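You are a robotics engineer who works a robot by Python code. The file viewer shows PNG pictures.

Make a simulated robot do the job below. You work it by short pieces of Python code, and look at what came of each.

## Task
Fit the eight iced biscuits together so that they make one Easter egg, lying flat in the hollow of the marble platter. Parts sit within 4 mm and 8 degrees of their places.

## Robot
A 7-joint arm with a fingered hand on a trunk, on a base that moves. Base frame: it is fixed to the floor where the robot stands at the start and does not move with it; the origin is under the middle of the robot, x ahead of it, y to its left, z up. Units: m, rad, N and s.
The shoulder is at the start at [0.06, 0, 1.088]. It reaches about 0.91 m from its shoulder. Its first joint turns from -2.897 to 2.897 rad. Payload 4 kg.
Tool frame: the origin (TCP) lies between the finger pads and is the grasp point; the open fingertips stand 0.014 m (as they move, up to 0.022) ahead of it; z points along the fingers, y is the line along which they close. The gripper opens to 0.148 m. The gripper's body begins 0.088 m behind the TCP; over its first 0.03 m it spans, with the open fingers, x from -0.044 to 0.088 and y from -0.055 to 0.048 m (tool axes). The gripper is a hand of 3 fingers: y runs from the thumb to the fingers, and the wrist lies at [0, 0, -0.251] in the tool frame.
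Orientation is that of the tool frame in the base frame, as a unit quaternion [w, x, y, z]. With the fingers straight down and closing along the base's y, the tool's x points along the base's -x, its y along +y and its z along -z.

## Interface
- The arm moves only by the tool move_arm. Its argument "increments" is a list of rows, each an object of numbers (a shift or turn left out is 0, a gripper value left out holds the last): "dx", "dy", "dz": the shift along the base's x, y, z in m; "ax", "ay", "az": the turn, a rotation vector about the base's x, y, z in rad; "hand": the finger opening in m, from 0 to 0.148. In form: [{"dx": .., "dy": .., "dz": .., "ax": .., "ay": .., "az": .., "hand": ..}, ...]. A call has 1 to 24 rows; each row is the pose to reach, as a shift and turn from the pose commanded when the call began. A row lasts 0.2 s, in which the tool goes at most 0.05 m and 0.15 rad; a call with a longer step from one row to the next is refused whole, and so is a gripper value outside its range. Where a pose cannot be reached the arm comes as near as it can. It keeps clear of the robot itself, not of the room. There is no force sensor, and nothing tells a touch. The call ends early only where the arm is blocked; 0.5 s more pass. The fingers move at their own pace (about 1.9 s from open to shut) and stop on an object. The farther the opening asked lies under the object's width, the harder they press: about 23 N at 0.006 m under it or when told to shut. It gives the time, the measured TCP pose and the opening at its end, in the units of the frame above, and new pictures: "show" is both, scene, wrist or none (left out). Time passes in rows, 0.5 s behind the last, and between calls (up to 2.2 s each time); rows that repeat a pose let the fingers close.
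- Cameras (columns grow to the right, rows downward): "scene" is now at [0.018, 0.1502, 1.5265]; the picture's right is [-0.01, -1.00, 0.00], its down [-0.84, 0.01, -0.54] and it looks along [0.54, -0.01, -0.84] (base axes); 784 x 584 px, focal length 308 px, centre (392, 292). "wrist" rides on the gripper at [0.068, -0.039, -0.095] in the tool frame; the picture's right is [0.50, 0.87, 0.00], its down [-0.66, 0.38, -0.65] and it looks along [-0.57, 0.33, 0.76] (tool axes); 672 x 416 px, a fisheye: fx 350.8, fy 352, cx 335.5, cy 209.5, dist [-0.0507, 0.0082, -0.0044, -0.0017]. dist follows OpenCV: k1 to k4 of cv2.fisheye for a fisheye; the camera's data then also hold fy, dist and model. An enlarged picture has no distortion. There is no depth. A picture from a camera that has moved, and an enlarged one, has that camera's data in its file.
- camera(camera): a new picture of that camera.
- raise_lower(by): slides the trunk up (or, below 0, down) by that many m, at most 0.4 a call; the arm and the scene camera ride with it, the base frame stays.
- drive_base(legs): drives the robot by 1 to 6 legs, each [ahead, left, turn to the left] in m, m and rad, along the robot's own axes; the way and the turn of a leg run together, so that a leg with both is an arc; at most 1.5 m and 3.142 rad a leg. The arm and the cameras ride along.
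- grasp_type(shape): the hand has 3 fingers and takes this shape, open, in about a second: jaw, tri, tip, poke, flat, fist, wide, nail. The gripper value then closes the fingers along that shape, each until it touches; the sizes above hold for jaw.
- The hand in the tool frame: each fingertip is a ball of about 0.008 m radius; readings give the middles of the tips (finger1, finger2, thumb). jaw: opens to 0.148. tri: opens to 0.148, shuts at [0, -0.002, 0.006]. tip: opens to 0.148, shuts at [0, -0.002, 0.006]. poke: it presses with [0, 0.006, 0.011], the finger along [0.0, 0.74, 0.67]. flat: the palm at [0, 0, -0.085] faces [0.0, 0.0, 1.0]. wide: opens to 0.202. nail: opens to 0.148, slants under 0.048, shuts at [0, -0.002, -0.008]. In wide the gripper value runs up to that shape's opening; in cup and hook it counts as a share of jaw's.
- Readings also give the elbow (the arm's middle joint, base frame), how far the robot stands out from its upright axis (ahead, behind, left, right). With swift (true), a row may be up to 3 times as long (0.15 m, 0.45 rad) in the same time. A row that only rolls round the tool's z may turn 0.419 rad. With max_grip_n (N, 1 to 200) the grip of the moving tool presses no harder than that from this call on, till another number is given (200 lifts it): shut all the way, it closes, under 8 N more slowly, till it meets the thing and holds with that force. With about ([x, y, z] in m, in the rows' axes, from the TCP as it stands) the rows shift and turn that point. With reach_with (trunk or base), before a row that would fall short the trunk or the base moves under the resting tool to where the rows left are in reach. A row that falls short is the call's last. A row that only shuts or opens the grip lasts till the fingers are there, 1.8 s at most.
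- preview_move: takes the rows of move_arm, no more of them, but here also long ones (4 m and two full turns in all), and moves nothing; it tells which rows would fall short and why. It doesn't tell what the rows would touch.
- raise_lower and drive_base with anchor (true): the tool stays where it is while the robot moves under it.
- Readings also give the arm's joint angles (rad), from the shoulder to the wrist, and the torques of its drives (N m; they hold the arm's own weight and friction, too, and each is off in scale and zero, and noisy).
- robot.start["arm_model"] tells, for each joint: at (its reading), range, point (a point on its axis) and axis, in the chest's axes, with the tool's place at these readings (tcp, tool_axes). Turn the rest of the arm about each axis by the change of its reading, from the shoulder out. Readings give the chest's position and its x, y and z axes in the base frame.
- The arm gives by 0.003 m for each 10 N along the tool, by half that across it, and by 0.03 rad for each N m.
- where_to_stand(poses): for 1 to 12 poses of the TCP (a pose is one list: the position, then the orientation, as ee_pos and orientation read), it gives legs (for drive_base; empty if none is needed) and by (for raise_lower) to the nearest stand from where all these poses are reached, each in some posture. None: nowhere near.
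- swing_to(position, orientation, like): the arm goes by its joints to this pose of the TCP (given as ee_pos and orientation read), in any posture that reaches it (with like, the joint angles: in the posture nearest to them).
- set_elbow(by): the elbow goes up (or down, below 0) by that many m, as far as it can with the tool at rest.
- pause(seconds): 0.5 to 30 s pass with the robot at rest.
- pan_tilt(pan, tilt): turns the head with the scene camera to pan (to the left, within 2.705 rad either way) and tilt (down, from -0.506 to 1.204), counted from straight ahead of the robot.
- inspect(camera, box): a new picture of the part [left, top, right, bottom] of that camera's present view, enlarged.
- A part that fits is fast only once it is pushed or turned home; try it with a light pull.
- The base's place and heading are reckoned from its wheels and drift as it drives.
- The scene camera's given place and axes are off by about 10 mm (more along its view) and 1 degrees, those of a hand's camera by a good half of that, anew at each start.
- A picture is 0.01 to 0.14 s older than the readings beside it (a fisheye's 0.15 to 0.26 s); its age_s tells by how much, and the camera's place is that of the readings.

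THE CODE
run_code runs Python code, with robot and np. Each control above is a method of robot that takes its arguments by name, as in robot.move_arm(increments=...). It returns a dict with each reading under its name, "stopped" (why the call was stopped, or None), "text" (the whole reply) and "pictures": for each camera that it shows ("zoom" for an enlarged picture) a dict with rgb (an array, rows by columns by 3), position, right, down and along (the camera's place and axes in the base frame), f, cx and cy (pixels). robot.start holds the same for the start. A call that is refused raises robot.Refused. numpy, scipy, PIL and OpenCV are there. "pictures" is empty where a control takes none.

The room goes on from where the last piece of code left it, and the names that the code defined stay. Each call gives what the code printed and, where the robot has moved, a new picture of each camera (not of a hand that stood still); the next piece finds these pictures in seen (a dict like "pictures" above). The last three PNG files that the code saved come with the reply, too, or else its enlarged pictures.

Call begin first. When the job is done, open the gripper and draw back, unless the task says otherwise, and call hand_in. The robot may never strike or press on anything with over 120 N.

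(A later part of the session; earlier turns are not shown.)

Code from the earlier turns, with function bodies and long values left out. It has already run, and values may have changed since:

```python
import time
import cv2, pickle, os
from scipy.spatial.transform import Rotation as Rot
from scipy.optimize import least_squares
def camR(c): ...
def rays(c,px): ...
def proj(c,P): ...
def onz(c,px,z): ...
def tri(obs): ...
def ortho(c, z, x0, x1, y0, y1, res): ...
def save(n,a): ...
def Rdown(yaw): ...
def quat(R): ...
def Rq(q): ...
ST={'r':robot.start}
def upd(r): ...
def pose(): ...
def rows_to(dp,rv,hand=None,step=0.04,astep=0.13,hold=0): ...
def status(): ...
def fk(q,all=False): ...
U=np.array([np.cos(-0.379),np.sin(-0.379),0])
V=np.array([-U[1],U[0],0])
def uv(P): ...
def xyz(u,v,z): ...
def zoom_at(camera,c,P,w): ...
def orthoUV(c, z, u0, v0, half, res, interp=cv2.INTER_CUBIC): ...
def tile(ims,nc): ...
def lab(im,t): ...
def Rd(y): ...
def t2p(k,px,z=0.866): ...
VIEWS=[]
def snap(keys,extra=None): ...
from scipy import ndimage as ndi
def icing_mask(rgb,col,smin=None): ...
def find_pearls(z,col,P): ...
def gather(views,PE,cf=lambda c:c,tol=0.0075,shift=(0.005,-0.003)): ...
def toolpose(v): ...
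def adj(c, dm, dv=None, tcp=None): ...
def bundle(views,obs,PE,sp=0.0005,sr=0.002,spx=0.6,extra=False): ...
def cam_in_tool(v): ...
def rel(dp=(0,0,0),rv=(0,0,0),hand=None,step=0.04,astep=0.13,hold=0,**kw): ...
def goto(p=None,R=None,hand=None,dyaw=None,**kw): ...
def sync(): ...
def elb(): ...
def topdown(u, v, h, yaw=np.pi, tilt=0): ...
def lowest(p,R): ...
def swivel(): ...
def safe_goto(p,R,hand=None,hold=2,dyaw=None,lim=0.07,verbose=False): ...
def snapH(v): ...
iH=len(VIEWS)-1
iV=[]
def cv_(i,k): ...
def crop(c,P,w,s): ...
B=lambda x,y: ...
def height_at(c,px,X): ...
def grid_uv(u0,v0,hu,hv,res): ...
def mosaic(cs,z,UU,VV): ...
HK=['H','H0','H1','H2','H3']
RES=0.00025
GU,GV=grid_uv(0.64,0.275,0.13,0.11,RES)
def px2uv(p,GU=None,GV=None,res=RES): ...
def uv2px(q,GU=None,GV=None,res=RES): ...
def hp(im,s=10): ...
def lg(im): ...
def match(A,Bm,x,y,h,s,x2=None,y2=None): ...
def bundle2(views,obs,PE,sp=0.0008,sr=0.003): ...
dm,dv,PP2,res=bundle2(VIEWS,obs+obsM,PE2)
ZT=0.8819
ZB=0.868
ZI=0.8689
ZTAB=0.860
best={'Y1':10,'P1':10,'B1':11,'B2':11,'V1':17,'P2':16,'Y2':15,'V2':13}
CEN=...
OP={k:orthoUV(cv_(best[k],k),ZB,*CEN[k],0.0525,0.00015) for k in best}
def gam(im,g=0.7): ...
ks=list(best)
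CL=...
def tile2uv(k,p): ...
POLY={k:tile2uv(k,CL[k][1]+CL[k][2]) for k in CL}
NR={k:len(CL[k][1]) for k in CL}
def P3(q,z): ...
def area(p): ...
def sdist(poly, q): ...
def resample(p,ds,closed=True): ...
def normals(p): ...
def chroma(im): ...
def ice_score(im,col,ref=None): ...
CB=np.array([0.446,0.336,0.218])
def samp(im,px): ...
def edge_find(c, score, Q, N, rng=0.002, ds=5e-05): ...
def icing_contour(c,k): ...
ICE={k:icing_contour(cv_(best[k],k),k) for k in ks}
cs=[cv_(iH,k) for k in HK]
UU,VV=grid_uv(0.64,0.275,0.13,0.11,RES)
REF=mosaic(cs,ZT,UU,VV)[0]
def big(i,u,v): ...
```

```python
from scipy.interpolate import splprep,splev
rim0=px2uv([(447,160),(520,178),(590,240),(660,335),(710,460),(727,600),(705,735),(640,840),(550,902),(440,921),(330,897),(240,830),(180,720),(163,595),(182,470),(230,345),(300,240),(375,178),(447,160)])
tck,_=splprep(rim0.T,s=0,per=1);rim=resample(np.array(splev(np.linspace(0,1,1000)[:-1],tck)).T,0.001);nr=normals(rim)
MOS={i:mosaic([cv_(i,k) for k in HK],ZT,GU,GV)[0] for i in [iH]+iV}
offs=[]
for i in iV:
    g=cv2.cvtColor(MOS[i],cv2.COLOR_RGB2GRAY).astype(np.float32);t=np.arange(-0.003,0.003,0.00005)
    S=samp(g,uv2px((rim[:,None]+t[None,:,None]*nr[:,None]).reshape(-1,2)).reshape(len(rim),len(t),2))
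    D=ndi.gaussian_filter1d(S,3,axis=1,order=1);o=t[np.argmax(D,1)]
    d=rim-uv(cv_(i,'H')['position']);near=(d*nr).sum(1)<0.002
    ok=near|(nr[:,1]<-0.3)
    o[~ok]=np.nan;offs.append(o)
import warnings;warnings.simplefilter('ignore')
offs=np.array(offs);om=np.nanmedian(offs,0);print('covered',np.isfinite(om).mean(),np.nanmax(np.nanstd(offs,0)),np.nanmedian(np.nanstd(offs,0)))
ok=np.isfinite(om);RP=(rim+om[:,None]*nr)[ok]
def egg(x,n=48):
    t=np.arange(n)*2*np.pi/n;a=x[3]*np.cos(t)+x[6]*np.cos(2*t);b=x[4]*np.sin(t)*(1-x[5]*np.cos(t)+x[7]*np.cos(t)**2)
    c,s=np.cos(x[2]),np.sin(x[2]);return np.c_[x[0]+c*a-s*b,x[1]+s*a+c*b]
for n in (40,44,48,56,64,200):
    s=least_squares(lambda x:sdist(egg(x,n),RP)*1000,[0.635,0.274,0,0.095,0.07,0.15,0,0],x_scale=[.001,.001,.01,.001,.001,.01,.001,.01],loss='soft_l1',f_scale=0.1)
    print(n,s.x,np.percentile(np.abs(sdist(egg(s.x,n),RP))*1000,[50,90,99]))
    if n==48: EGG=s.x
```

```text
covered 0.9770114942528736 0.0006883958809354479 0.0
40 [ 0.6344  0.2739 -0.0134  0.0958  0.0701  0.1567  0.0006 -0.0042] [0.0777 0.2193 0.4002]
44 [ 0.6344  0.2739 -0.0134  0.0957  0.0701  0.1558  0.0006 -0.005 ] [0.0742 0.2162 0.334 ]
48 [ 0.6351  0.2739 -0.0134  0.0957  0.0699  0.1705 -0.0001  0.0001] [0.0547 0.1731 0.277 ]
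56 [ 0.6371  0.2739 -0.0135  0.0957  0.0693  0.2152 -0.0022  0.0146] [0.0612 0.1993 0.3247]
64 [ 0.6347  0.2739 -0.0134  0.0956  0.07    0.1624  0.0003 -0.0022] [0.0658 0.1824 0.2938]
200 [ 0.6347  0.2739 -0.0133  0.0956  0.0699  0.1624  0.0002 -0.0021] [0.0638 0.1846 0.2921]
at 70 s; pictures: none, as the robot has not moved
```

```python
HOL=egg(EGG,48)
def refine_poly(k):
    I=ICE[k];n=normals(I);cur=np.abs(np.cross(np.roll(n,2,0),np.roll(n,-2,0)));good=cur<0.25
    p0=POLY[k]
    f=lambda x:np.r_[(sdist(x.reshape(-1,2),I[good])+0.0015)/0.0001,(x-p0.ravel())/0.0003]
    return least_squares(f,p0.ravel(),x_scale=0.001,loss='soft_l1').x.reshape(-1,2)
POLY2={k:refine_poly(k) for k in ks}
for k in ks: print(k,np.percentile(sdist(POLY2[k],ICE[k])*1000,[5,50,95]),np.linalg.norm(POLY2[k]-POLY[k],axis=1).max()*1000)
# knob centres: fit silhouette of a cylinder to the grey blob
def knob_fit(k,views):
    data=[]
    for i in views:
        c=cv_(i,k);hsv=cv2.cvtColor(cv2.GaussianBlur(c['rgb'],(0,0),0.7),cv2.COLOR_RGB2HSV)
        ch=chroma(cv2.GaussianBlur(c['rgb'],(0,0),0.7));ci=ice_score(c['rgb'],k[0])[1];g=np.array([0.338,0.325,0.337]);s=(ch-g)@(ci-g)/((ci-g)@(ci-g))
        m=(s<0.4)&(hsv[...,1]<90);m=ndi.binary_opening(m,iterations=2);L,n=ndi.label(m)
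        p=proj(c,P3(KN[k],0.8815))[0].round().astype(int);l=L[p[1],p[0]]
        if l==0: continue
        cs,_=cv2.findContours((L==l).astype(np.uint8),cv2.RETR_EXTERNAL,cv2.CHAIN_APPROX_NONE);data.append((c,cs[0][::3,0].astype(float)))
    th=np.arange(36)*np.pi/18;cir=np.c_[np.cos(th),np.sin(th)]
    def f(x):
        out=[]
        for c,ct in data:
            pts=np.vstack([P3(x[:2]+x[2]*cir,ZI),P3(x[:2]+x[2]*cir,x[3]-0.001),P3(x[:2]+(x[2]-0.001)*cir,x[3])]);pp=proj(c,pts)
            from scipy.spatial import ConvexHull
            out.append(sdist(pp[ConvexHull(pp).vertices],ct)+0.5)
        return np.r_[np.concatenate(out),(x[3]-0.8826)/(0.002 if len(data)>3 else 0.00002)]
    s=least_squares(f,np.r_[KN[k],0.0065,0.8825],x_scale=0.001,loss='cauchy');return s.x,np.median(np.abs(s.fun)),len(data)
KN={k:tile2uv(k,p)[0] for k,p in {'Y1':(297,365),'P1':(1048,344),'B1':(311,1028),'B2':(1050,1050),'V1':(367,379),'P2':(1028,305),'Y2':(364,1038),'V2':(1050,1049)}.items()}
kv={'Y1':[0,7,8,9,10],'P1':[0,1,3,4,5,6,7,8,10,12],'B1':[2,3,4,5,11,12],'B2':[3,4,5,11,12,13],'V1':[17],'P2':[16],'Y2':[15],'V2':[13]}
KN2={}
for k in ks:
    x,e,n=knob_fit(k,kv[k]);KN2[k]=x[:2];print(k,x,round(e,2),n,(x[:2]-KN[k])*1000)
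# puzzle search
def R2(a): return np.array([[np.cos(a),-np.sin(a)],[np.sin(a),np.cos(a)]])
LOC={k:POLY2[k]-KN2[k] for k in ks};ICL={k:ICE[k]-KN2[k] for k in ks}
E=resample(egg(EGG,400)[::-1],0.001);E=E-normals(E)*0.0012;NE=len(E);print(area(E),NE)
def place_at(k,i):
    a,b=LOC[k][0],LOC[k][NR[k]-1];L=np.linalg.norm(b-a)
    idx=(i+np.arange(1,120))%NE;j=idx[np.argmin(np.abs(np.linalg.norm(E[idx]-E[i],axis=1)-L))]
    d=E[j]-E[i];th=np.arctan2(d[1],d[0])-np.arctan2((b-a)[1],(b-a)[0]);t=E[i]-R2(th)@a
    W=LOC[k]@R2(th).T+t;return np.r_[t,th],j,np.abs(sdist(E[::3],W[:NR[k]])).max(),W
TAB={k:[place_at(k,i) for i in range(NE)] for k in ks}
def rast(W):
    m=np.zeros((210,160),np.uint8);cv2.fillPoly(m,[(np.c_[(0.354-W[:,1])*1000,(0.74-W[:,0])*1000]*16).round().astype(np.int32)],1,shift=4);return m
MS={k:[rast(t[3]) for t in TAB[k]] for k in ks};sols=[]
def dfs(order,pos,occ,cost):
    if len(order)==8: sols.append((cost,order,pos));return
    j=TAB[order[-1]][pos[-1]][1]
    for k in ks:
        if k in order: continue
        i=min([(j+g)%NE for g in (1,2,3,4)],key=lambda i:(MS[k][i]&occ).sum()+3*((i-j)%NE))
        o=int((MS[k][i]&occ).sum())
        if o<110 and TAB[k][i][2]<0.003: dfs(order+[k],pos+[i],occ|MS[k][i],cost+o+TAB[k][i][2]*20000)
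for i in range(NE):
    if TAB['Y2'][i][2]<0.002: dfs(['Y2'],[i],MS['Y2'][i],TAB['Y2'][i][2]*20000)
sols.sort(key=lambda s:s[0]);print(len(sols));[print(s) for s in sols[:6]]
```

```text
Y1 [-1.6212 -1.5028 -1.4131] 1.1193478528638483
P1 [-1.6392 -1.5016 -1.4069] 1.077588266781915
B1 [-1.6295 -1.5005 -1.4569] 0.8160392148335657
B2 [-1.5888 -1.5009 -1.4529] 0.5165585846160488
V1 [-1.6082 -1.5005 -1.4413] 1.792112668181721
P2 [-1.6052 -1.5009 -1.4159] 0.6213548443453941
Y2 [-1.6006 -1.5014 -1.4381] 0.6635359656143844
V2 [-1.6457 -1.5005 -1.4153] 0.6606966045096323
Y1 [0.5412 0.0881 0.0064 0.8825] 0.44 5 [0.4689 0.1071]
P1 [0.6376 0.0405 0.0063 0.8828] 0.46 10 [-0.306   0.2232]
B1 [0.7481 0.1056 0.0064 0.8826] 0.44 6 [-0.2059 -0.2787]
B2 [ 0.7568 -0.0245  0.0064  0.8828] 0.45 6 [-0.2325  0.518 ]
V1 [0.5189 0.4454 0.0065 0.8826] 0.3 1 [ 0.2481 -0.0695]
P2 [0.6467 0.4751 0.0064 0.8826] 0.25 1 [-0.0811 -0.2131]
Y2 [0.7636 0.4636 0.0064 0.8826] 0.26 1 [-0.2339 -0.2627]
V2 [ 0.8721 -0.2167  0.0066  0.8811] 0.27 1 [-0.0923  0.2864]
-0.020407730991641893 525
7
(np.float64(110.61376408711322), ['Y2', 'B1', 'P2', 'P1', 'B2', 'Y1', 'V1', 'V2'], [354, np.int64(398), np.int64(445), np.int64(1), np.int64(81), np.int64(129), np.int64(177), np.int64(266)])
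(np.float64(115.45690614620389), ['Y2', 'B1', 'P2', 'P1', 'B2', 'Y1', 'V1', 'V2'], [356, np.int64(400), np.int64(447), np.int64(3), np.int64(82), np.int64(129), np.int64(177), np.int64(266)])
(np.float64(117.10486894205764), ['Y2', 'B1', 'P2', 'P1', 'B2', 'Y1', 'V1', 'V2'], [355, np.int64(400), np.int64(447), np.int64(3), np.int64(82), np.int64(130), np.int64(178), np.int64(267)])
(np.float64(130.12746982886242), ['Y2', 'B1', 'P2', 'P1', 'B2', 'Y1', 'V1', 'V2'], [352, np.int64(398), np.int64(445), np.int64(1), np.int64(81), np.int64(128), np.int64(176), np.int64(264)])
(np.float64(135.06979750625092), ['Y2', 'B1', 'P2', 'P1', 'B2', 'Y1', 'V1', 'V2'], [353, np.int64(398), np.int64(445), np.int64(1), np.int64(81), np.int64(129), np.int64(177), np.int64(266)])
(np.float64(192.15668037947944), ['Y2', 'B1', 'P2', 'P1', 'B2', 'Y1', 'V1', 'V2'], [351, np.int64(397), np.int64(444), np.int64(524), np.int64(80), np.int64(128), np.int64(176), np.int64(264)])
at 70 s; pictures: none, as the robot has not moved
```

```python
_,order,pos=sols[0]
X0={k:TAB[k][i][0] for k,i in zip(order,pos)}
def tf(x,p): return p@R2(x[2]).T+x[:2]
def edge_samples(k):
    P=LOC[k];out=[];isr=[]
    for i in range(len(P)):
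        a,b=P[i],P[(i+1)%len(P)];L=np.linalg.norm(b-a);r=i<NR[k]-1
        if r: out.append(a);isr.append(True) ;continue
        if i==NR[k]-1: out.append(a);isr.append(True)
        if L<0.006: continue
        for s in np.linspace(0.0025,L-0.0025,max(2,int(L/0.004))): out.append(a+(b-a)*s/L);isr.append(False)
    return np.array(out),np.array(isr)
ES={k:edge_samples(k) for k in ks}
def gaps(X):
    W={k:tf(X[k],LOC[k]) for k in ks};gi=[];gr=[]
    for k in ks:
        q=tf(X[k],ES[k][0]);r=ES[k][1]
        gr.append(-sdist(HOL,q[r]));gi.append(np.min([sdist(W[j],q[~r]) for j in ks if j!=k],0))
    return np.concatenate(gi),np.concatenate(gr)
def f(x):
    gi,gr=gaps({k:x[3*i:3*i+3] for i,k in enumerate(ks)});return np.r_[gi-x[-2],gr-x[-1]]*1000
s=least_squares(f,np.r_[np.concatenate([X0[k] for k in ks]),0.0015,0.0015],x_scale=np.r_[[.001,.001,.03]*8,.001,.001],loss='soft_l1',f_scale=0.2)
GOAL={k:s.x[3*i:3*i+3] for i,k in enumerate(ks)};gi,gr=gaps(GOAL)
print(s.x[-2:]*1000,np.percentile(gi*1000,[0,5,50,95,100]),np.percentile(gr*1000,[0,5,50,95,100]))
for k in ks: print(k,GOAL[k][:2],np.degrees((GOAL[k][2]+np.pi)%(2*np.pi)-np.pi).round(1))
COL={'Y':(210,180,40),'P':(200,100,150),'B':(70,130,210),'V':(130,90,200)}
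im=REF.copy()
for k in ks:
    pl=lambda p:[(uv2px(p)*16).round().astype(np.int32)]
    cv2.fillPoly(im,pl(tf(GOAL[k],LOC[k])),(170,120,70),cv2.LINE_AA,4);cv2.fillPoly(im,pl(tf(GOAL[k],ICL[k])),COL[k[0]],cv2.LINE_AA,4)
    p=uv2px(GOAL[k][:2])[0].astype(int);cv2.circle(im,tuple(map(int,p)),26,(230,230,230),-1);cv2.putText(im,k,(int(p[0])-18,int(p[1])+8),0,0.8,(0,0,0),2)
save('a.png',im)
```

```text
[1.0762 1.3361] [0.9113 0.9911 1.0679 1.1792 2.1817] [0.7488 0.8349 1.3361 1.5641 1.6301]
Y1 [0.6096 0.2293] 166.9
P1 [0.6978 0.2517] 118.0
B1 [0.6535 0.3136] -45.9
B2 [0.6541 0.2431] 124.5
V1 [0.5662 0.2501] -85.1
P2 [0.6987 0.2961] 45.8
Y2 [0.613  0.3028] 112.8
V2 [0.5685 0.3025] -158.0
at 70 s; pictures: a.png
```

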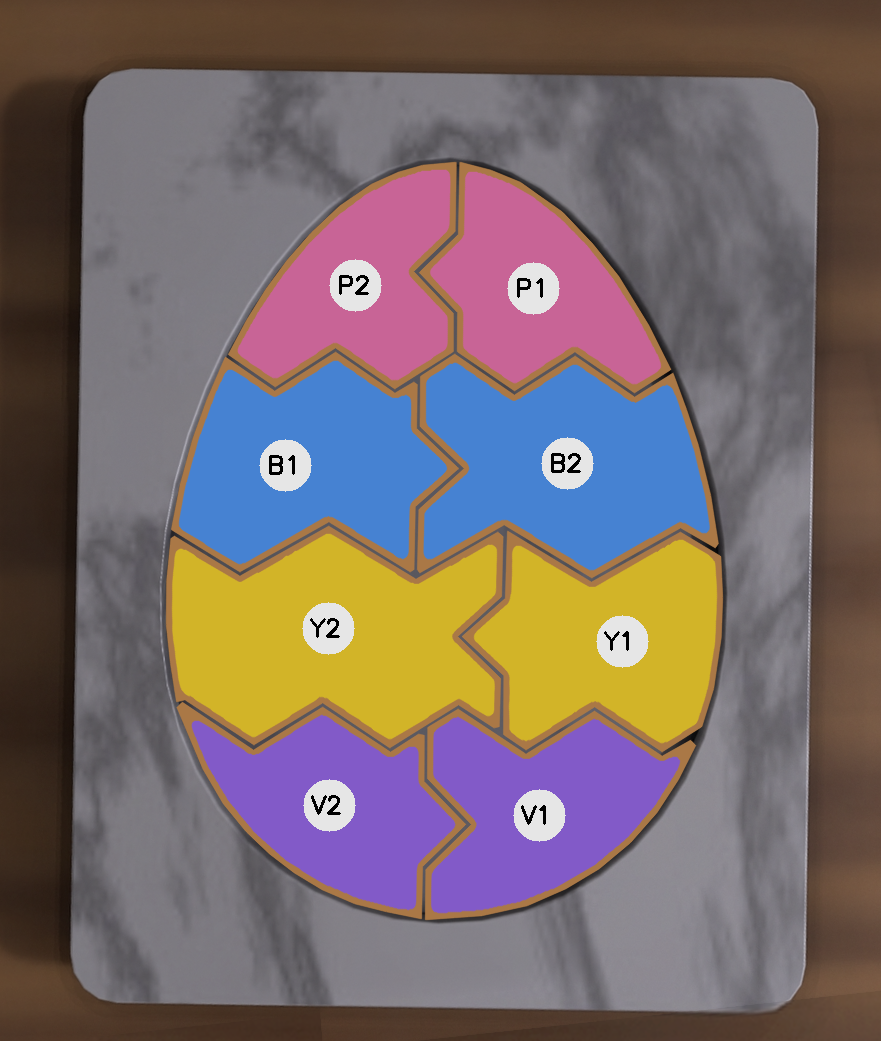

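```python
pickle.dump(dict(GOAL=GOAL,LOC=LOC,ICL=ICL,KN2=KN2,dm=dm,dv=dv,HOL=HOL,EGG=EGG),open('model.pkl','wb'))
ims=[]
for sh in ('jaw','tip','tri','nail'):
    r=upd(robot.grasp_type(shape=sh))
    for h in (0.05,0.03,0.02,0.013,0.006):
        r=rel(hand=h);print(sh,h,r['grip_width'],r['fingertips'])
        if h in(0.03,0.013): ims.append(lab(cv2.resize(robot.inspect(camera='wrist',box=[166,60,506,400])['pictures']['zoom']['rgb'],(400,400)),sh+str(h)))
save('a.png',tile(ims,4))
```

```text
jaw 0.05 0.048 [[0.0219, 0.0132, 0.0043], [-0.0227, 0.0118, 0.0042], [-0.0002, -0.0304, 0.0041]]
jaw 0.03 0.0279 [[0.0109, 0.0077, 0.0015], [-0.0111, 0.0077, 0.0015], [0.0001, -0.0153, 0.0025]]
jaw 0.02 0.0201 [[0.0123, 0.0066, 0.0038], [-0.0131, 0.0067, 0.0046], [0.0, -0.0165, 0.0051]]
jaw 0.013 0.0124 [[0.0099, 0.0054, 0.0051], [-0.0099, 0.0058, 0.0053], [-0.0005, -0.0127, 0.0054]]
jaw 0.006 0.0055 [[0.0084, 0.0044, 0.0058], [-0.009, 0.0051, 0.0059], [0.0005, -0.0114, 0.0063]]
tip 0.05 0.0503 [[0.0288, 0.0162, 0.0059], [-0.0277, 0.0161, 0.0064], [-0.0004, -0.0333, 0.0066]]
tip 0.03 0.0281 [[0.0163, 0.0099, 0.0061], [-0.0171, 0.0106, 0.0051], [-0.0005, -0.0216, 0.0044]]
tip 0.02 0.0186 [[0.0122, 0.0073, 0.0039], [-0.0125, 0.0077, 0.0049], [-0.0006, -0.0158, 0.0042]]
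tip 0.013 0.0118 [[0.0111, 0.006, 0.0065], [-0.0109, 0.0058, 0.0048], [0.0006, -0.0126, 0.0051]]
tip 0.006 0.0055 [[0.0065, 0.0035, 0.004], [-0.0067, 0.003, 0.0038], [-0.0005, -0.0094, 0.0045]]
tri 0.05 0.0506 [[0.0284, 0.0152, 0.0063], [-0.0274, 0.0163, 0.0061], [-0.0001, -0.033, 0.0062]]
tri 0.03 0.027 [[0.0137, 0.0067, 0.0019], [-0.0118, 0.0077, 0.0016], [0.0003, -0.0172, 0.0037]]
tri 0.02 0.0188 [[0.0133, 0.0075, 0.0054], [-0.0142, 0.0079, 0.005], [0.0001, -0.0176, 0.0061]]
tri 0.013 0.0116 [[0.0114, 0.0073, 0.0059], [-0.0124, 0.0071, 0.006], [0.0001, -0.0138, 0.0051]]
tri 0.006 0.0072 [[0.0067, 0.0031, 0.0041], [-0.0054, 0.003, 0.0036], [-0.0002, -0.0086, 0.0034]]
nail 0.05 0.0499 [[0.029, 0.0162, -0.0068], [-0.0268, 0.0159, -0.0072], [-0.0004, -0.0329, -0.0068]]
nail 0.03 0.0294 [[0.0177, 0.009, -0.0083], [-0.0182, 0.0111, -0.0077], [-0.0001, -0.0236, -0.0092]]
nail 0.02 0.0186 [[0.0118, 0.0069, -0.0108], [-0.0127, 0.0068, -0.0094], [-0.0006, -0.0171, -0.0093]]
nail 0.013 0.0117 [[0.0096, 0.0063, -0.0091], [-0.0098, 0.0055, -0.0098], [-0.0001, -0.0128, -0.0091]]
nail 0.006 0.0052 [[0.0084, 0.0052, -0.008], [-0.0089, 0.0055, -0.0082], [-0.0001, -0.0112, -0.0085]]
at 102 s; pictures: scene, wrist, a.png
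```

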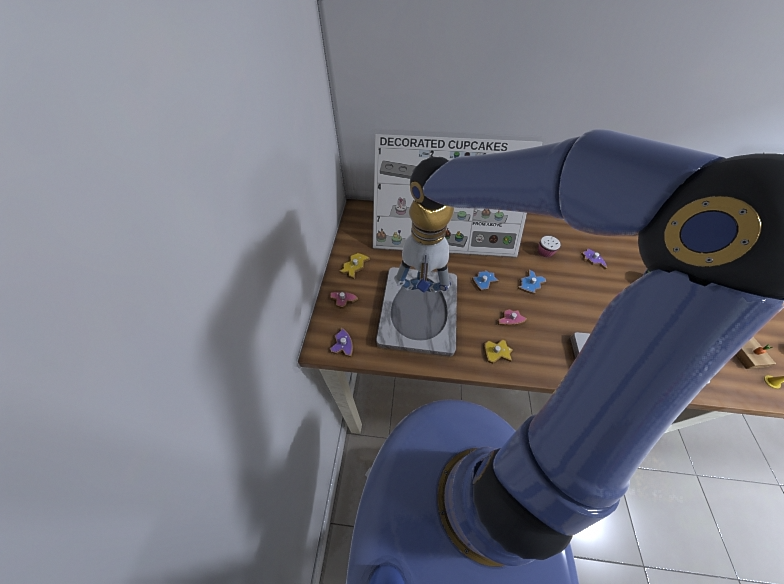

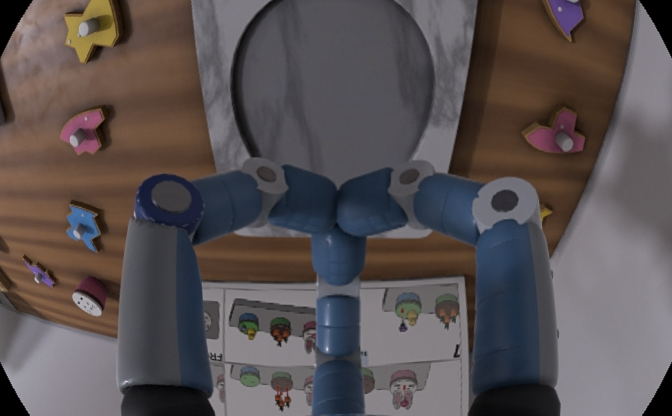

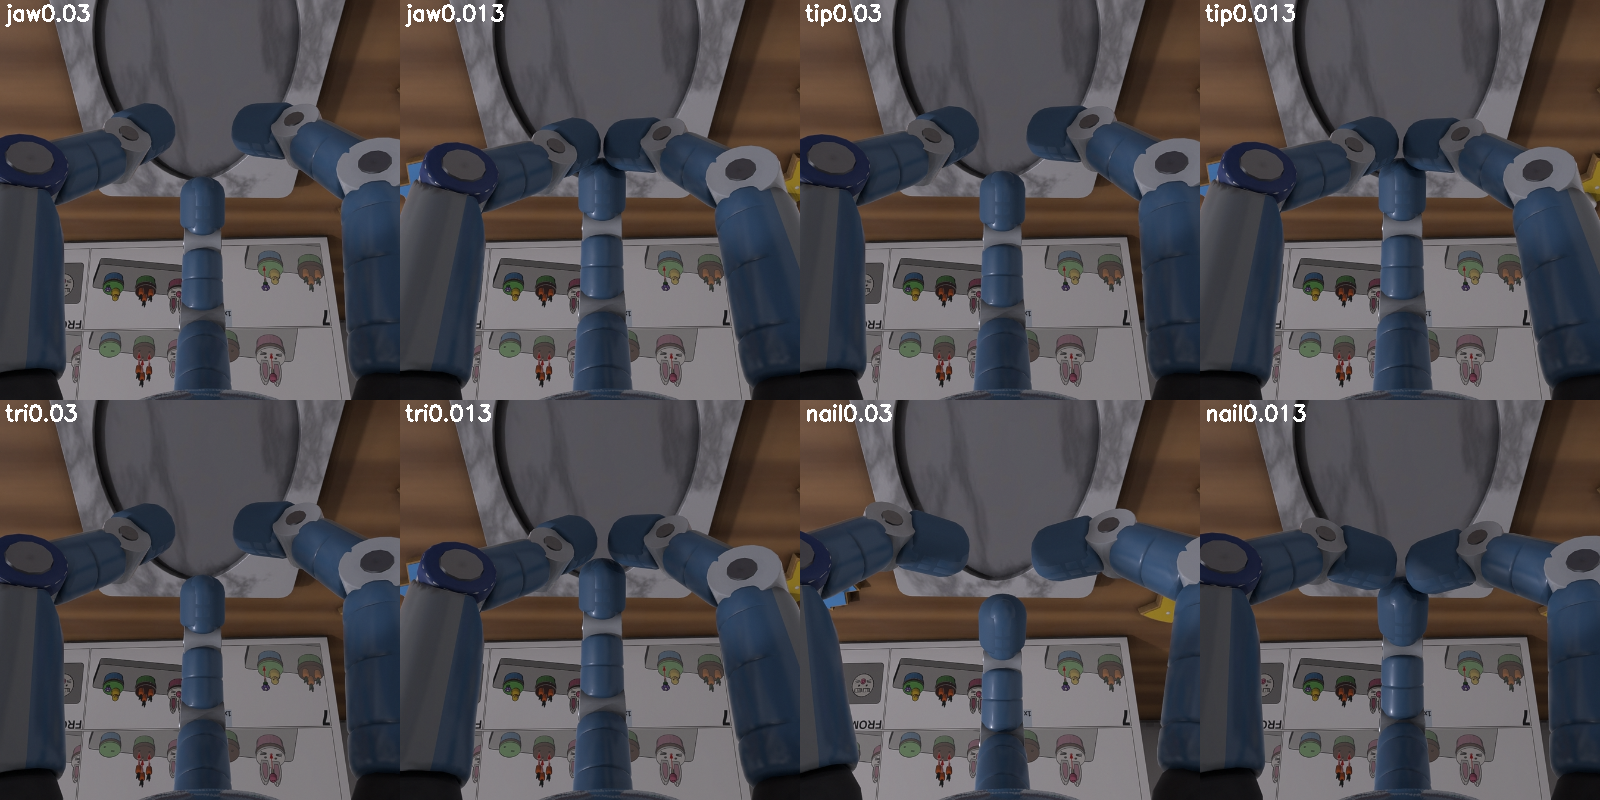

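```python
r=upd(robot.grasp_type(shape='tip'))
def tips():
    T=np.array(ST['r']['fingertips']);A=np.c_[2*T[:,:2],np.ones(3)];s=np.linalg.solve(A,(T[:,:2]**2).sum(1))
    return 'c=(%.1f,%.1f) r=%.1f z=%s w=%.1f'%(s[0]*1000,s[1]*1000,np.sqrt(s[2]+s[0]**2+s[1]**2)*1000,(T[:,2]*1000).round(1),ST['r']['grip_width']*1000)
for h in (0.04,0.028,0.022,0.016,0.012,0.016,0.02,0.028):
    r=rel(hand=h);a=tips();r=upd(robot.pause(seconds=1.0));print(h,a,'|',tips())
```

```text
0.04 c=(0.1,-0.4) r=27.5 z=[6.3 6.2 6.1] w=39.3 | c=(0.2,0.1) r=28.0 z=[6.  5.7 6.1] w=39.6
0.028 c=(0.4,-0.9) r=19.1 z=[5.5 4.9 4.6] w=26.6 | c=(0.8,-0.2) r=21.4 z=[6.4 5.4 5.8] w=27.4
0.022 c=(-0.1,-0.7) r=17.1 z=[4.6 5.4 6.2] w=20.2 | c=(-0.9,0.1) r=18.2 z=[6.1 6.2 6.4] w=22.0
0.016 c=(-0.1,-1.1) r=10.4 z=[3.1 3.2 4.5] w=15.9 | c=(0.2,-0.8) r=15.3 z=[6.5 6.1 6.4] w=16.2
0.012 c=(-0.3,-0.5) r=11.6 z=[4.6 5.2 5.1] w=12.1 | c=(0.3,-0.6) r=14.1 z=[5.9 5.7 6.2] w=11.7
0.016 c=(0.2,0.0) r=15.9 z=[5.6 6.2 5.6] w=15.7 | c=(0.2,0.0) r=15.9 z=[5.6 6.2 5.6] w=15.8
0.02 c=(-0.1,0.3) r=18.0 z=[6.2 6.2 6.1] w=19.6 | c=(-0.1,0.3) r=18.0 z=[6.2 6.2 6.1] w=19.7
0.028 c=(-0.0,-0.2) r=22.0 z=[6.1 6.1 5.8] w=26.8 | c=(-0.0,-0.2) r=22.0 z=[6.1 6.1 5.8] w=27.2
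at 119 s; pictures: scene, wrist
```

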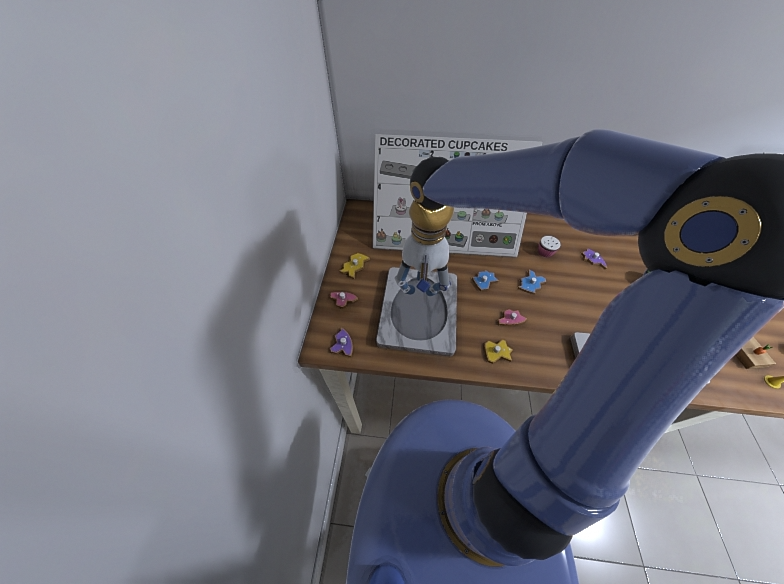

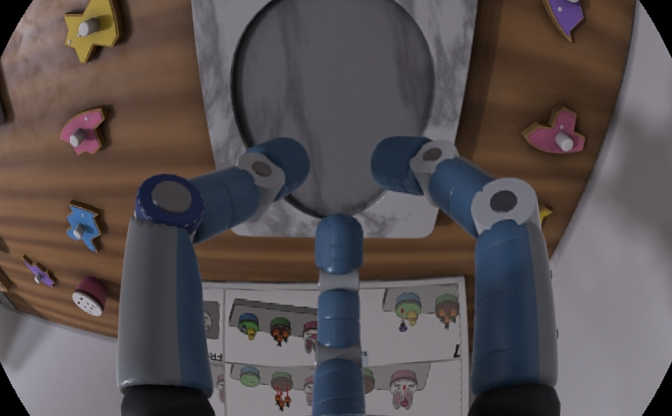

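```python
BM=np.array([U,V,[0,0,1.0]]).T   # table axes -> base
def T_of(x,z): return (BM@Rot.from_rotvec([0,0,x[2]]).as_matrix(),xyz(x[0],x[1],z))
def show_T(T):
    R,t=T;Q=BM.T@R;return np.r_[uv(t)[0],t[2],np.arctan2(Q[1,0]-Q[0,1],Q[0,0]+Q[1,1]),Q[0,2],Q[1,2]]  # u,v,z,yaw,tilt u,tilt v
ICN={k:normals(ICL[k]) for k in ks}
ICG={k:np.abs(np.cross(np.roll(ICN[k],2,0),np.roll(ICN[k],-2,0)))<0.6 for k in ks}
def score_img(c,k,T):
    im=cv2.GaussianBlur(c['rgb'].astype(np.float32),(0,0),0.7);ch=chroma(im)
    c0={'Y':[0.47,0.394,0.135],'P':[0.44,0.237,0.322],'B':[0.198,0.325,0.477],'V':[0.313,0.24,0.446]}[k[0]];c0=np.array(c0)
    q=(ICL[k]-0.0025*ICN[k]);px=proj(c,np.c_[q,np.zeros(len(q))]@T[0].T+T[1]);s=samp(ch,px[None])[0]
    ok=np.linalg.norm(s-c0,axis=1)<0.05
    ci=np.median(s[ok],0) if ok.sum()>10 else c0
    d=ci-CB;sc=(ch-CB)@d/(d@d);off=np.linalg.norm(ch-ci,axis=-1)/np.linalg.norm(d)
    return sc.astype(np.float32),off.astype(np.float32)
def piece_obs(c,k,T,rng,sc,step=2):
    R,t=T;q=ICL[k][ICG[k]][::step];n=ICN[k][ICG[k]][::step]
    N=np.c_[n,np.zeros(len(n))]@R.T;Q0=np.c_[q,np.zeros(len(q))]@R.T+t
    near=((Q0-c['position'])*N).sum(1)<0
    L=np.c_[q,np.where(near,-0.0008,0)];Q=L@R.T+t
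    o=edge_find(c,sc[0],Q,N,rng+0.0006);ok=np.isfinite(o);o=np.nan_to_num(o)
    ins=np.max([samp(sc[1],proj(c,Q+(o[:,None]-e)*N)[None])[0] for e in (0.0006,0.001)],0);ok&=ins<0.3
    return L[ok],np.c_[n,np.zeros(len(n))][ok],rays(c,proj(c,Q+o[:,None]*N)[ok]) if ok.any() else np.zeros((0,3))
def fit_piece(cs,k,T,prior=(0.005,0.005,0.003,0.05,0.05,0.2),rngs=(0.003,0.0015,0.0006,0.0004)):
    if isinstance(cs,dict): cs=[cs]
    T0=T;x=np.zeros(6);scs=[score_img(c,k,T) for c in cs]
    mk=lambda x:(Rot.from_rotvec(x[3:]).as_matrix()@T0[0],T0[1]+x[:3])
    for rng in rngs:
        ob=[(c,)+piece_obs(c,k,mk(x),rng,sc) for c,sc in zip(cs,scs)]
        def edge_res(x):
            R,t=mk(x);out=[]
            for c,L,n,d in ob:
                o=(c['position']-t)@R;dl=d@R;s=(L[:,2]-o[2])/dl[:,2];out.append(((o+dl*s[:,None]-L)*n).sum(1))
            return np.concatenate(out)
        sg=max(0.0001,rng/6)
        def f(x):
            e=edge_res(x)/sg;return np.r_[np.sign(e)*np.sqrt(np.log1p(e*e)),x/np.array(prior)]
        s=least_squares(f,x,x_scale=[.001]*3+[.03]*3);x=s.x
    e=edge_res(x);sd=np.sqrt(np.diag(np.linalg.inv(s.jac.T@s.jac)))
    return mk(x),dict(n=len(e),frac=round(len(e)/len(cs)/(ICG[k].sum()/2),2),rms=round(float(np.sqrt(np.mean(e**2))*1000),3),sd=(sd*1000).round(2))
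CUR={k:np.r_[KN2[k],0] for k in ks}
for k,vs in {'P1':[0,1,3,5,7,10,12],'B1':[2,3,4,5],'Y1':[0,7,8,9,10],'V1':[16,17],'P2':[15,16],'B2':[3,4,5,12]}.items():
    for i in vs:
        T,inf=fit_piece(cv_(i,k),k,T_of(CUR[k]+[0.001,-0.001,0.03],ZI));print(k,i,((show_T(T)-np.r_[KN2[k],ZI,0,0,0])*1000).round(2),inf)
```

```text
P1 0 [-0.02 -0.04  0.16  1.71 -0.39 -3.84] {'n': 166, 'frac': np.float64(1.0), 'rms': 0.025, 'sd': array([0.1 , 0.02, 0.12, 2.48, 1.3 , 2.05])}
P1 1 [ 0.06  0.01 -0.07 -1.02  0.91  0.25] {'n': 166, 'frac': np.float64(1.0), 'rms': 0.025, 'sd': array([0.06, 0.03, 0.13, 5.41, 2.35, 2.44])}
P1 3 [ 0.01 -0.01  0.09 -2.48  1.    3.85] {'n': 166, 'frac': np.float64(1.0), 'rms': 0.021, 'sd': array([0.06, 0.04, 0.22, 5.52, 3.16, 1.65])}
P1 5 [-0.01 -0.14  0.04 -0.03 -0.32 -2.37] {'n': 166, 'frac': np.float64(1.0), 'rms': 0.019, 'sd': array([0.05, 0.09, 0.14, 1.57, 2.1 , 0.69])}
P1 7 [ -0.03  -0.01   0.35  -1.15 -11.28  -0.35] {'n': 166, 'frac': np.float64(1.0), 'rms': 0.022, 'sd': array([0.04, 0.02, 0.14, 2.9 , 3.3 , 1.13])}
P1 10 [-0.01  0.03  0.21 -0.09  3.27 -1.56] {'n': 166, 'frac': np.float64(1.0), 'rms': 0.009, 'sd': array([ 0.01,  0.02,  0.22, 10.21,  9.17,  0.67])}
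P1 12 [ 0.08  0.05  0.72  0.29 -5.8  -1.28] {'n': 166, 'frac': np.float64(1.0), 'rms': 0.014, 'sd': array([0.02, 0.02, 0.19, 5.79, 8.74, 0.93])}
B1 2 [ 0.1   0.05 -0.1   0.77 -3.27 -1.53] {'n': 186, 'frac': np.float64(1.0), 'rms': 0.019, 'sd': array([0.06, 0.01, 0.1 , 1.35, 1.14, 0.73])}
B1 3 [ 0.1  -0.   -0.03 -0.89 -1.64 -1.39] {'n': 186, 'frac': np.float64(1.0), 'rms': 0.028, 'sd': array([0.1 , 0.02, 0.12, 0.96, 0.91, 0.69])}
B1 4 [ 0.11 -0.05 -0.02  0.46 -0.61 -1.72] {'n': 186, 'frac': np.float64(1.0), 'rms': 0.026, 'sd': array([0.09, 0.06, 0.13, 0.97, 1.1 , 0.62])}
B1 5 [ 0.09 -0.13 -0.14 -0.04 -2.27 -2.51] {'n': 186, 'frac': np.float64(1.0), 'rms': 0.016, 'sd': array([0.03, 0.06, 0.13, 1.23, 1.73, 0.64])}
Y1 0 [ 0.07  0.01 -0.19 -3.16  4.52  7.72] {'n': 191, 'frac': np.float64(1.0), 'rms': 0.071, 'sd': array([0.06, 0.04, 0.12, 1.63, 1.55, 0.7 ])}
Y1 7 [ 0.07 -0.    0.01 -1.06 -2.19  2.59] {'n': 146, 'frac': np.float64(0.76), 'rms': 0.042, 'sd': array([0.08, 0.04, 0.11, 1.66, 2.35, 0.92])}
Y1 8 [-0.08 -0.01 -0.22  0.26 -1.77  6.33] {'n': 169, 'frac': np.float64(0.88), 'rms': 0.075, 'sd': array([0.07, 0.08, 0.13, 1.35, 1.44, 0.66])}
Y1 9 [-0.01  0.03 -0.24 -0.15 -3.89  8.8 ] {'n': 189, 'frac': np.float64(0.99), 'rms': 0.102, 'sd': array([0.04, 0.09, 0.14, 1.27, 1.54, 0.72])}
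Y1 10 [-0.02  0.   -0.09 -0.13 -3.08 -0.78] {'n': 192, 'frac': np.float64(1.0), 'rms': 0.022, 'sd': array([0.03, 0.02, 0.12, 2.87, 2.75, 0.61])}
V1 16 [ 0.   -0.03  0.18  1.49  4.93  1.84] {'n': 187, 'frac': np.float64(1.0), 'rms': 0.014, 'sd': array([0.04, 0.06, 0.2 , 2.38, 3.02, 1.02])}
V1 17 [ 0.   -0.02  0.11 -0.41 -1.38 -1.09] {'n': 187, 'frac': np.float64(1.0), 'rms': 0.009, 'sd': array([0.04, 0.03, 0.15, 3.77, 7.08, 1.68])}
P2 15 [  0.13  -0.15   0.67   0.08 -10.37   6.56] {'n': 173, 'frac': np.float64(1.0), 'rms': 0.018, 'sd': array([0.04, 0.08, 0.27, 4.29, 2.41, 1.16])}
P2 16 [-0.01 -0.04  0.16  0.03  0.04 -0.04] {'n': 173, 'frac': np.float64(1.0), 'rms': 0.009, 'sd': array([0.03, 0.04, 0.18, 4.16, 3.93, 0.56])}
B2 3 [ 0.09 -0.04 -0.04  0.42 -0.29 -1.17] {'n': 217, 'frac': np.float64(1.0), 'rms': 0.043, 'sd': array([0.07, 0.08, 0.11, 0.73, 0.84, 0.52])}
B2 4 [ 0.29 -0.31 -0.32  0.27  1.    0.76] {'n': 217, 'frac': np.float64(1.0), 'rms': 0.053, 'sd': array([0.05, 0.12, 0.11, 0.71, 0.69, 0.49])}
B2 5 [-0.03  0.04  0.18 -1.18  2.15  0.51] {'n': 217, 'frac': np.float64(1.0), 'rms': 0.026, 'sd': array([0.01, 0.13, 0.12, 0.78, 0.61, 0.46])}
B2 12 [ 0.02 -0.01 -0.05  0.03  4.61 -0.9 ] {'n': 217, 'frac': np.float64(1.0), 'rms': 0.013, 'sd': array([0.02, 0.05, 0.16, 1.87, 1.71, 0.47])}
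at 119 s; pictures: none, as the robot has not moved
```

```python
def refine_contour(k,cs,x0=None,z=None):
    offs=[]
    for c in cs:
        T,_=fit_piece(c,k,T_of(CUR[k] if x0 is None else x0,ZI if z is None else z),prior=(0.002,0.002,0.0003,0.003,0.003,0.05));R,t=T;q=ICL[k];n=ICN[k]
        N=np.c_[n,np.zeros(len(n))]@R.T;Q0=np.c_[q,np.zeros(len(q))]@R.T+t;near=((Q0-c['position'])*N).sum(1)<0
        Q=np.c_[q,np.where(near,-0.0008,0)]@R.T+t;offs.append(edge_find(c,score_img(c,k,T)[0],Q,N,0.0016))
    m=np.nan_to_num(np.nanmedian(offs,0));print(k,np.percentile(m*1000,[0,5,50,95,100]))
    ICL[k]=ICL[k]+ndi.gaussian_filter1d(m,0.7,mode='wrap')[:,None]*ICN[k];ICN[k]=normals(ICL[k]);ICG[k]=np.abs(np.cross(np.roll(ICN[k],2,0),np.roll(ICN[k],-2,0)))<0.6
for k in ('Y1','P1','B1','B2'): refine_contour(k,[cv_(i,k) for i in kv[k]])
# platter outline (straight parts)
sides={'far':((150,70),(760,78)),'right':((817,140),(806,950)),'near':((760,1010),(130,1002)),'left':((71,940),(84,130))}
OUT=[];OUTN=[]
g=chroma(cv2.GaussianBlur(REF.astype(np.float32),(0,0),0.7));GREY=np.array([0.33,0.322,0.348]);TB=np.array([0.49,0.31,0.2])
def grey_score(im):
    ch=chroma(cv2.GaussianBlur(im.astype(np.float32),(0,0),0.7));d=GREY-TB;return ((ch-TB)@d/(d@d)).astype(np.float32)
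def grad_edge(c,g,Q,N,rng,sign,ds=0.00005):
    t=np.arange(-rng-0.0004,rng+0.0004+ds/2,ds);P=Q[:,None]+t[None,:,None]*N[:,None]
    S=samp(g,proj(c,P.reshape(-1,3)).reshape(len(Q),len(t),2));bad=~np.isfinite(S).all(1);S=np.nan_to_num(S)
    D=sign*ndi.gaussian_filter1d(S,4,axis=1,order=1);D[:,:7]=-9;D[:,-7:]=-9;j=np.argmax(D,1);a=np.arange(len(Q))
    y0,y1,y2=D[a,j-1],D[a,j],D[a,j+1];o=t[j]+ds*0.5*(y0-y2)/(y0-2*y1+y2-1e-12)
    o[bad|(y0<-8)|(y2<-8)]=np.nan;return o,y1*10
def gray(c): return cv2.cvtColor(c['rgb'],cv2.COLOR_RGB2GRAY).astype(np.float32)/255
cH=cv_(iH,'H')
for n,(a,b) in sides.items():
    q=resample(px2uv([a,b]),0.002,False);d=q[-1]-q[0];nn=np.array([-d[1],d[0]])/np.linalg.norm(d)
    if nn@(q[0]-EGG[:2])<0: nn=-nn
    N=np.tile(P3(nn,0),(len(q),1));res_=[]
    for i in [iH]+iV:
        c=cv_(i,'H')
        if (q[0]-uv(c['position'])[0])@nn<0.01: continue
        o,sg=grad_edge(c,gray(c),P3(q,ZT),N,0.002,-1);o[sg<0.08]=np.nan;res_.append(o)
    o=np.nanmedian(res_,0);ok=np.isfinite(o);s_=np.arange(len(q))
    pf=least_squares(lambda x:(x[0]+x[1]*s_[ok]/100-o[ok]*1000),[0,0],loss='soft_l1',f_scale=0.05).x;fit=(pf[0]+pf[1]*s_/100)/1000
    print(n,[round(np.nanmedian(r-fit)*1000,2) for r in res_],np.nanmedian(np.abs(o-fit))*1000,np.degrees(np.arctan2(*( (q[-1]+fit[-1]*nn)-(q[0]+fit[0]*nn))[::-1])),(q[len(q)//2]+fit[len(q)//2]*nn-EGG[:2])@nn)
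    OUT.append(q+fit[:,None]*nn);OUTN.append(np.tile(nn,(len(q),1)))
OUT=np.vstack(OUT);OUTN=np.vstack(OUTN)
```

```text
Y1 [-0.119  -0.0558 -0.0034  0.0907  0.1504]
P1 [-0.0516 -0.0262  0.0013  0.0367  0.0814]
B1 [-0.0707 -0.0223  0.0007  0.0313  0.0878]
B2 [-0.0531 -0.0245  0.0012  0.0367  0.0756]
far [np.float64(0.14), np.float64(-0.06), np.float64(-0.31)] 0.0558312879842077 -90.86494486176039 0.11664632855598892
right [np.float64(0.08), np.float64(-0.09), np.float64(-0.27), np.float64(0.06)] 0.030722347005213927 179.11943768799472 0.09169974580591117
near [np.float64(-0.03), np.float64(-0.19), np.float64(0.07), np.float64(nan)] 0.07027803108517529 89.14956679753526 0.11687293880205522
left [np.float64(0.11), np.float64(-0.0), np.float64(-0.16)] 0.029894472492675163 -0.9019714262435703 0.09191698025074994
at 119 s; pictures: none, as the robot has not moved
```

```python
LREF=lg(REF)
topmask=np.zeros(REF.shape[:2],np.uint8)
hw,hl=0.0918-0.0012,0.1167-0.0012;ang=np.radians(-0.88);rc=0.012
rr=np.vstack([np.array([sx*(hl-rc),sy*(hw-rc)])+rc*np.c_[np.cos(a),np.sin(a)] for sx,sy,a in [(1,1,np.linspace(0,np.pi/2,8)),(-1,1,np.linspace(np.pi/2,np.pi,8)),(-1,-1,np.linspace(np.pi,1.5*np.pi,8)),(1,-1,np.linspace(1.5*np.pi,2*np.pi,8))]])
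PLAT=rr@R2(ang).T+EGG[:2]
cv2.fillPoly(topmask,[uv2px(PLAT).round().astype(np.int32)],1);cv2.fillPoly(topmask,[uv2px(HOL+0.0015*normals(HOL)).round().astype(np.int32)],0)
PH=18;okm=cv2.erode(topmask,np.ones((2*PH+1,2*PH+1),np.uint8))
PATCH=[]
for y in range(0,1041,18):
    for x in range(4,881,18):
        if okm[y,x] and LREF[y-PH:y+PH+1,x-PH:x+PH+1].std()>0.025: PATCH.append((x,y))
print(len(PATCH))
RIM=resample(HOL,0.002);RIMN=normals(RIM)
def mv(c,x,o):
    D=Rot.from_rotvec(x[3:]).as_matrix();R=D@camR(c);r=dict(c);r.update(position=o+D@(c['position']-o)+x[:3],right=R[:,0],down=R[:,1],along=R[:,2]);return r
def best_cam(cs,P):
    idx=np.full(len(P),-1);bf=np.zeros(len(P))
    for j,c in enumerate(cs):
        p=proj(c,P);h,w=c['rgb'].shape[:2];mg=0.002*c['f']/0.15
        ok=(p[:,0]>mg)&(p[:,0]<w-mg)&(p[:,1]>mg)&(p[:,1]<h-mg)&((P-c['position'])@c['along']>0.02)&(c['f']>bf);idx[ok]=j;bf[ok]=c['f']
    return idx
def localize(cs,o,x0=None,prior=(0.002,0.002,0.0015,0.004,0.004,0.006),stages=(24,6,4),dbg=False):
    x0=np.zeros(6) if x0 is None else np.array(x0);x=x0.copy();gs=[gray(c) for c in cs];gsc=[grey_score(c['rgb']) for c in cs]
    for s_ in stages:
        cc=[mv(c,x,o) for c in cs];M,val=mosaic(cc,ZT,GU,GV);L=lg(M);val=cv2.erode(val.astype(np.uint8),np.ones((2*PH+9,2*PH+9),np.uint8))
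        cp=cc[0]['position'];Pm=[];Po=[];Wt=[];typ=[]
        for (px,py) in PATCH:
            if not val[py,px]: continue
            m=match(LREF,L,px,py,PH,s_)
            if not m or m[2]<0.9: continue
            a=px2uv((px,py))[0];b=px2uv(m[:2])[0];ev,evec=np.linalg.eigh(m[3])
            for e,w in zip(ev,evec.T):
                sg=np.hypot(0.00007,RES*0.35*np.sqrt((1-m[2]+0.004)/e));Pm.append(a);Po.append(b);Wt.append(np.array([w[1],w[0]])/sg);typ.append(0)
        npatch=len(Pm)//2;rng=s_*RES
        for tp,(q,n) in enumerate(((OUT,OUTN),(RIM,RIMN)),1):
            Q=P3(q,ZT);N=P3(n,0);idx=best_cam(cc,Q);facing=((Q-cp)*N).sum(1)
            for j,c in enumerate(cc):
                m=(idx==j)&((facing>0.005) if tp==1 else (facing<0.0))
                if not m.any(): continue
                of,sg=grad_edge(c,gs[j],Q[m],N[m],rng,-1 if tp==1 else 1);ok=np.isfinite(of)&(sg>0.03);of=np.nan_to_num(of)
                sm=lambda e:samp(gsc[j],proj(c,Q[m]+(of[:,None]+e)*N[m])[None])[0]
                ok&=(np.abs(sm(-0.001)-1)<0.2)&(sm(0.001)<0.5) if tp==1 else (np.abs(sm(0.001)-1)<0.2)
                for a,nn,e in zip(q[m][ok],n[m][ok],of[ok]): Pm.append(a);Po.append(a+e*nn);Wt.append(nn/0.00025);typ.append(tp)
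        Pm,Po,Wt,typ=map(np.array,(Pm,Po,Wt,typ))
        D=Rot.from_rotvec(x[3:]);d0=D.inv().apply(P3(Po,ZT)-cp);c0=cs[0]['position']
        def err(x):
            D=Rot.from_rotvec(x[3:]);p=o+D.apply(c0-o)+x[:3];d=D.apply(d0);return uv(p+d*((ZT-p[2])/d[:,2])[:,None])-Pm
        for sc in ((10,3,1) if s_>10 else (1,)):
            def f(x):
                e=(err(x)*Wt).sum(1)/sc;return np.r_[np.sign(e)*np.sqrt(np.log1p(e*e)),(x-x0)/np.array(prior)]
            s=least_squares(f,x,x_scale=[.001]*3+[.005]*3);x=s.x
    e=(err(x)*Wt).sum(1)/np.linalg.norm(Wt,axis=1)*1000;sd=np.sqrt(np.diag(np.linalg.inv(s.jac.T@s.jac)))
    inf=dict(n=[int((typ==t).sum()) for t in range(3)],med=[round(float(np.median(np.abs(e[typ==t]))),2) for t in range(3)],bias=[round(float(np.median(e[typ==t])),2) for t in (1,2)],sd=(sd*1000).round(2))
    if dbg:
        for a,t in zip(uv2px(Pm),typ): cv2.circle(M,(int(a[0]),int(a[1])),2,[(255,0,0),(0,255,0),(0,255,255)][t],-1)
        inf['img']=M
    return x,inf
for i in [iH]+iV:
    v=VIEWS[i];o=np.array(v['r']['ee_pos']);t=time.time()
    for cs in ([v['full']],[v['z'][k] for k in HK]):
        x,inf=localize([adj(c,dm) for c in cs],o);print(i,((x-dv[i])*1000).round(2),inf)
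    print(time.time()-t)
```

```text
414
14 [-0.59 -0.41  0.06  0.01  0.43  0.34] {'n': [810, 78, 0], 'med': [0.04, 0.42, nan], 'bias': [0.42, nan], 'sd': array([0.08, 0.09, 0.02, 0.5 , 0.42, 0.08])}
14 [ 0.01 -0.02 -0.01  0.1   0.07 -0.01] {'n': [828, 349, 0], 'med': [0.01, 0.06, nan], 'bias': [0.06, nan], 'sd': array([0.04, 0.05, 0.01, 0.27, 0.23, 0.04])}
14.625568866729736
18 [-0.24 -0.18  0.29 -0.81  1.67  0.97] {'n': [724, 44, 55], 'med': [0.04, 0.28, 0.11], 'bias': [0.28, -0.07], 'sd': array([0.03, 0.04, 0.03, 0.25, 0.25, 0.08])}
18 [ 0.05 -0.04  0.06  0.11  0.06 -0.01] {'n': [812, 259, 55], 'med': [0.02, 0.04, 0.09], 'bias': [-0.04, 0.0], 'sd': array([0.02, 0.02, 0.02, 0.15, 0.15, 0.06])}
19.388006448745728
19 [ 0.24 -0.03  0.21 -3.19  0.07  0.3 ] {'n': [696, 30, 89], 'med': [0.05, 0.3, 0.17], 'bias': [0.3, -0.16], 'sd': array([0.04, 0.03, 0.03, 0.24, 0.24, 0.13])}
19 [-0.    0.14 -0.04 -1.    0.05  0.1 ] {'n': [732, 137, 89], 'med': [0.03, 0.03, 0.04], 'bias': [0.0, 0.04], 'sd': array([0.03, 0.02, 0.02, 0.17, 0.16, 0.09])}
11.085087537765503
20 [ 0.21  0.15  0.31  0.68 -2.13  1.65] {'n': [616, 82, 0], 'med': [0.06, 0.24, nan], 'bias': [0.24, nan], 'sd': array([0.05, 0.05, 0.03, 0.31, 0.3 , 0.13])}
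20 [ 0.07  0.02  0.02 -0.21  0.37  0.02] {'n': [668, 266, 33], 'med': [0.02, 0.03, 0.06], 'bias': [-0.02, -0.01], 'sd': array([0.03, 0.03, 0.02, 0.19, 0.17, 0.08])}
13.622212409973145
at 119 s; pictures: none, as the robot has not moved
```

```python
c=cv_(16,'P2');s=672/400
print('table edge',uv(onz(c,np.array([(945-800,0),(900-800,200),(855-800,398)])*s,ZTAB)),'dark end',uv(onz(c,np.array([(938-800,0),(847-800,398)])*s,ZTAB)))
c=cv_(15,'Y2');print('table edge',uv(onz(c,np.array([(87,0),(3,290)])*s,ZTAB)),uv(onz(c,np.array([(79,0),(0,265)])*s,ZTAB)))
c=cv_(20,'full');print('board base',uv(onz(c,[(465,280),(300,283),(170,280)],ZTAB)))
cs=robot.camera(camera='scene')['pictures']['scene']
p,R=pose();z=zoom_at('scene',cs,p+[0,0,0.13],230);im=z['rgb'].copy()
th=np.linspace(0,2*np.pi,60)
for h,r_ in [(0.04,0.06),(0.11,0.05),(0.251,0.05)]:
    cv2.polylines(im,[proj(z,p+np.c_[r_*np.cos(th),r_*np.sin(th),np.full(60,h)]).astype(np.int32)],True,(255,0,0),1)
save('a.png',im)
```

```text
table edge [[0.7034 0.5431]
 [0.6281 0.5427]
 [0.5433 0.5424]] dark end [[0.7025 0.5457]
 [0.5421 0.5456]]
table edge [[0.816  0.5461]
 [0.7047 0.5439]] [[0.815  0.5489]
 [0.7132 0.5478]]
board base [[0.848  0.4303]
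 [0.847  0.2347]
 [0.8537 0.0667]]
at 119 s; pictures: a.png
```

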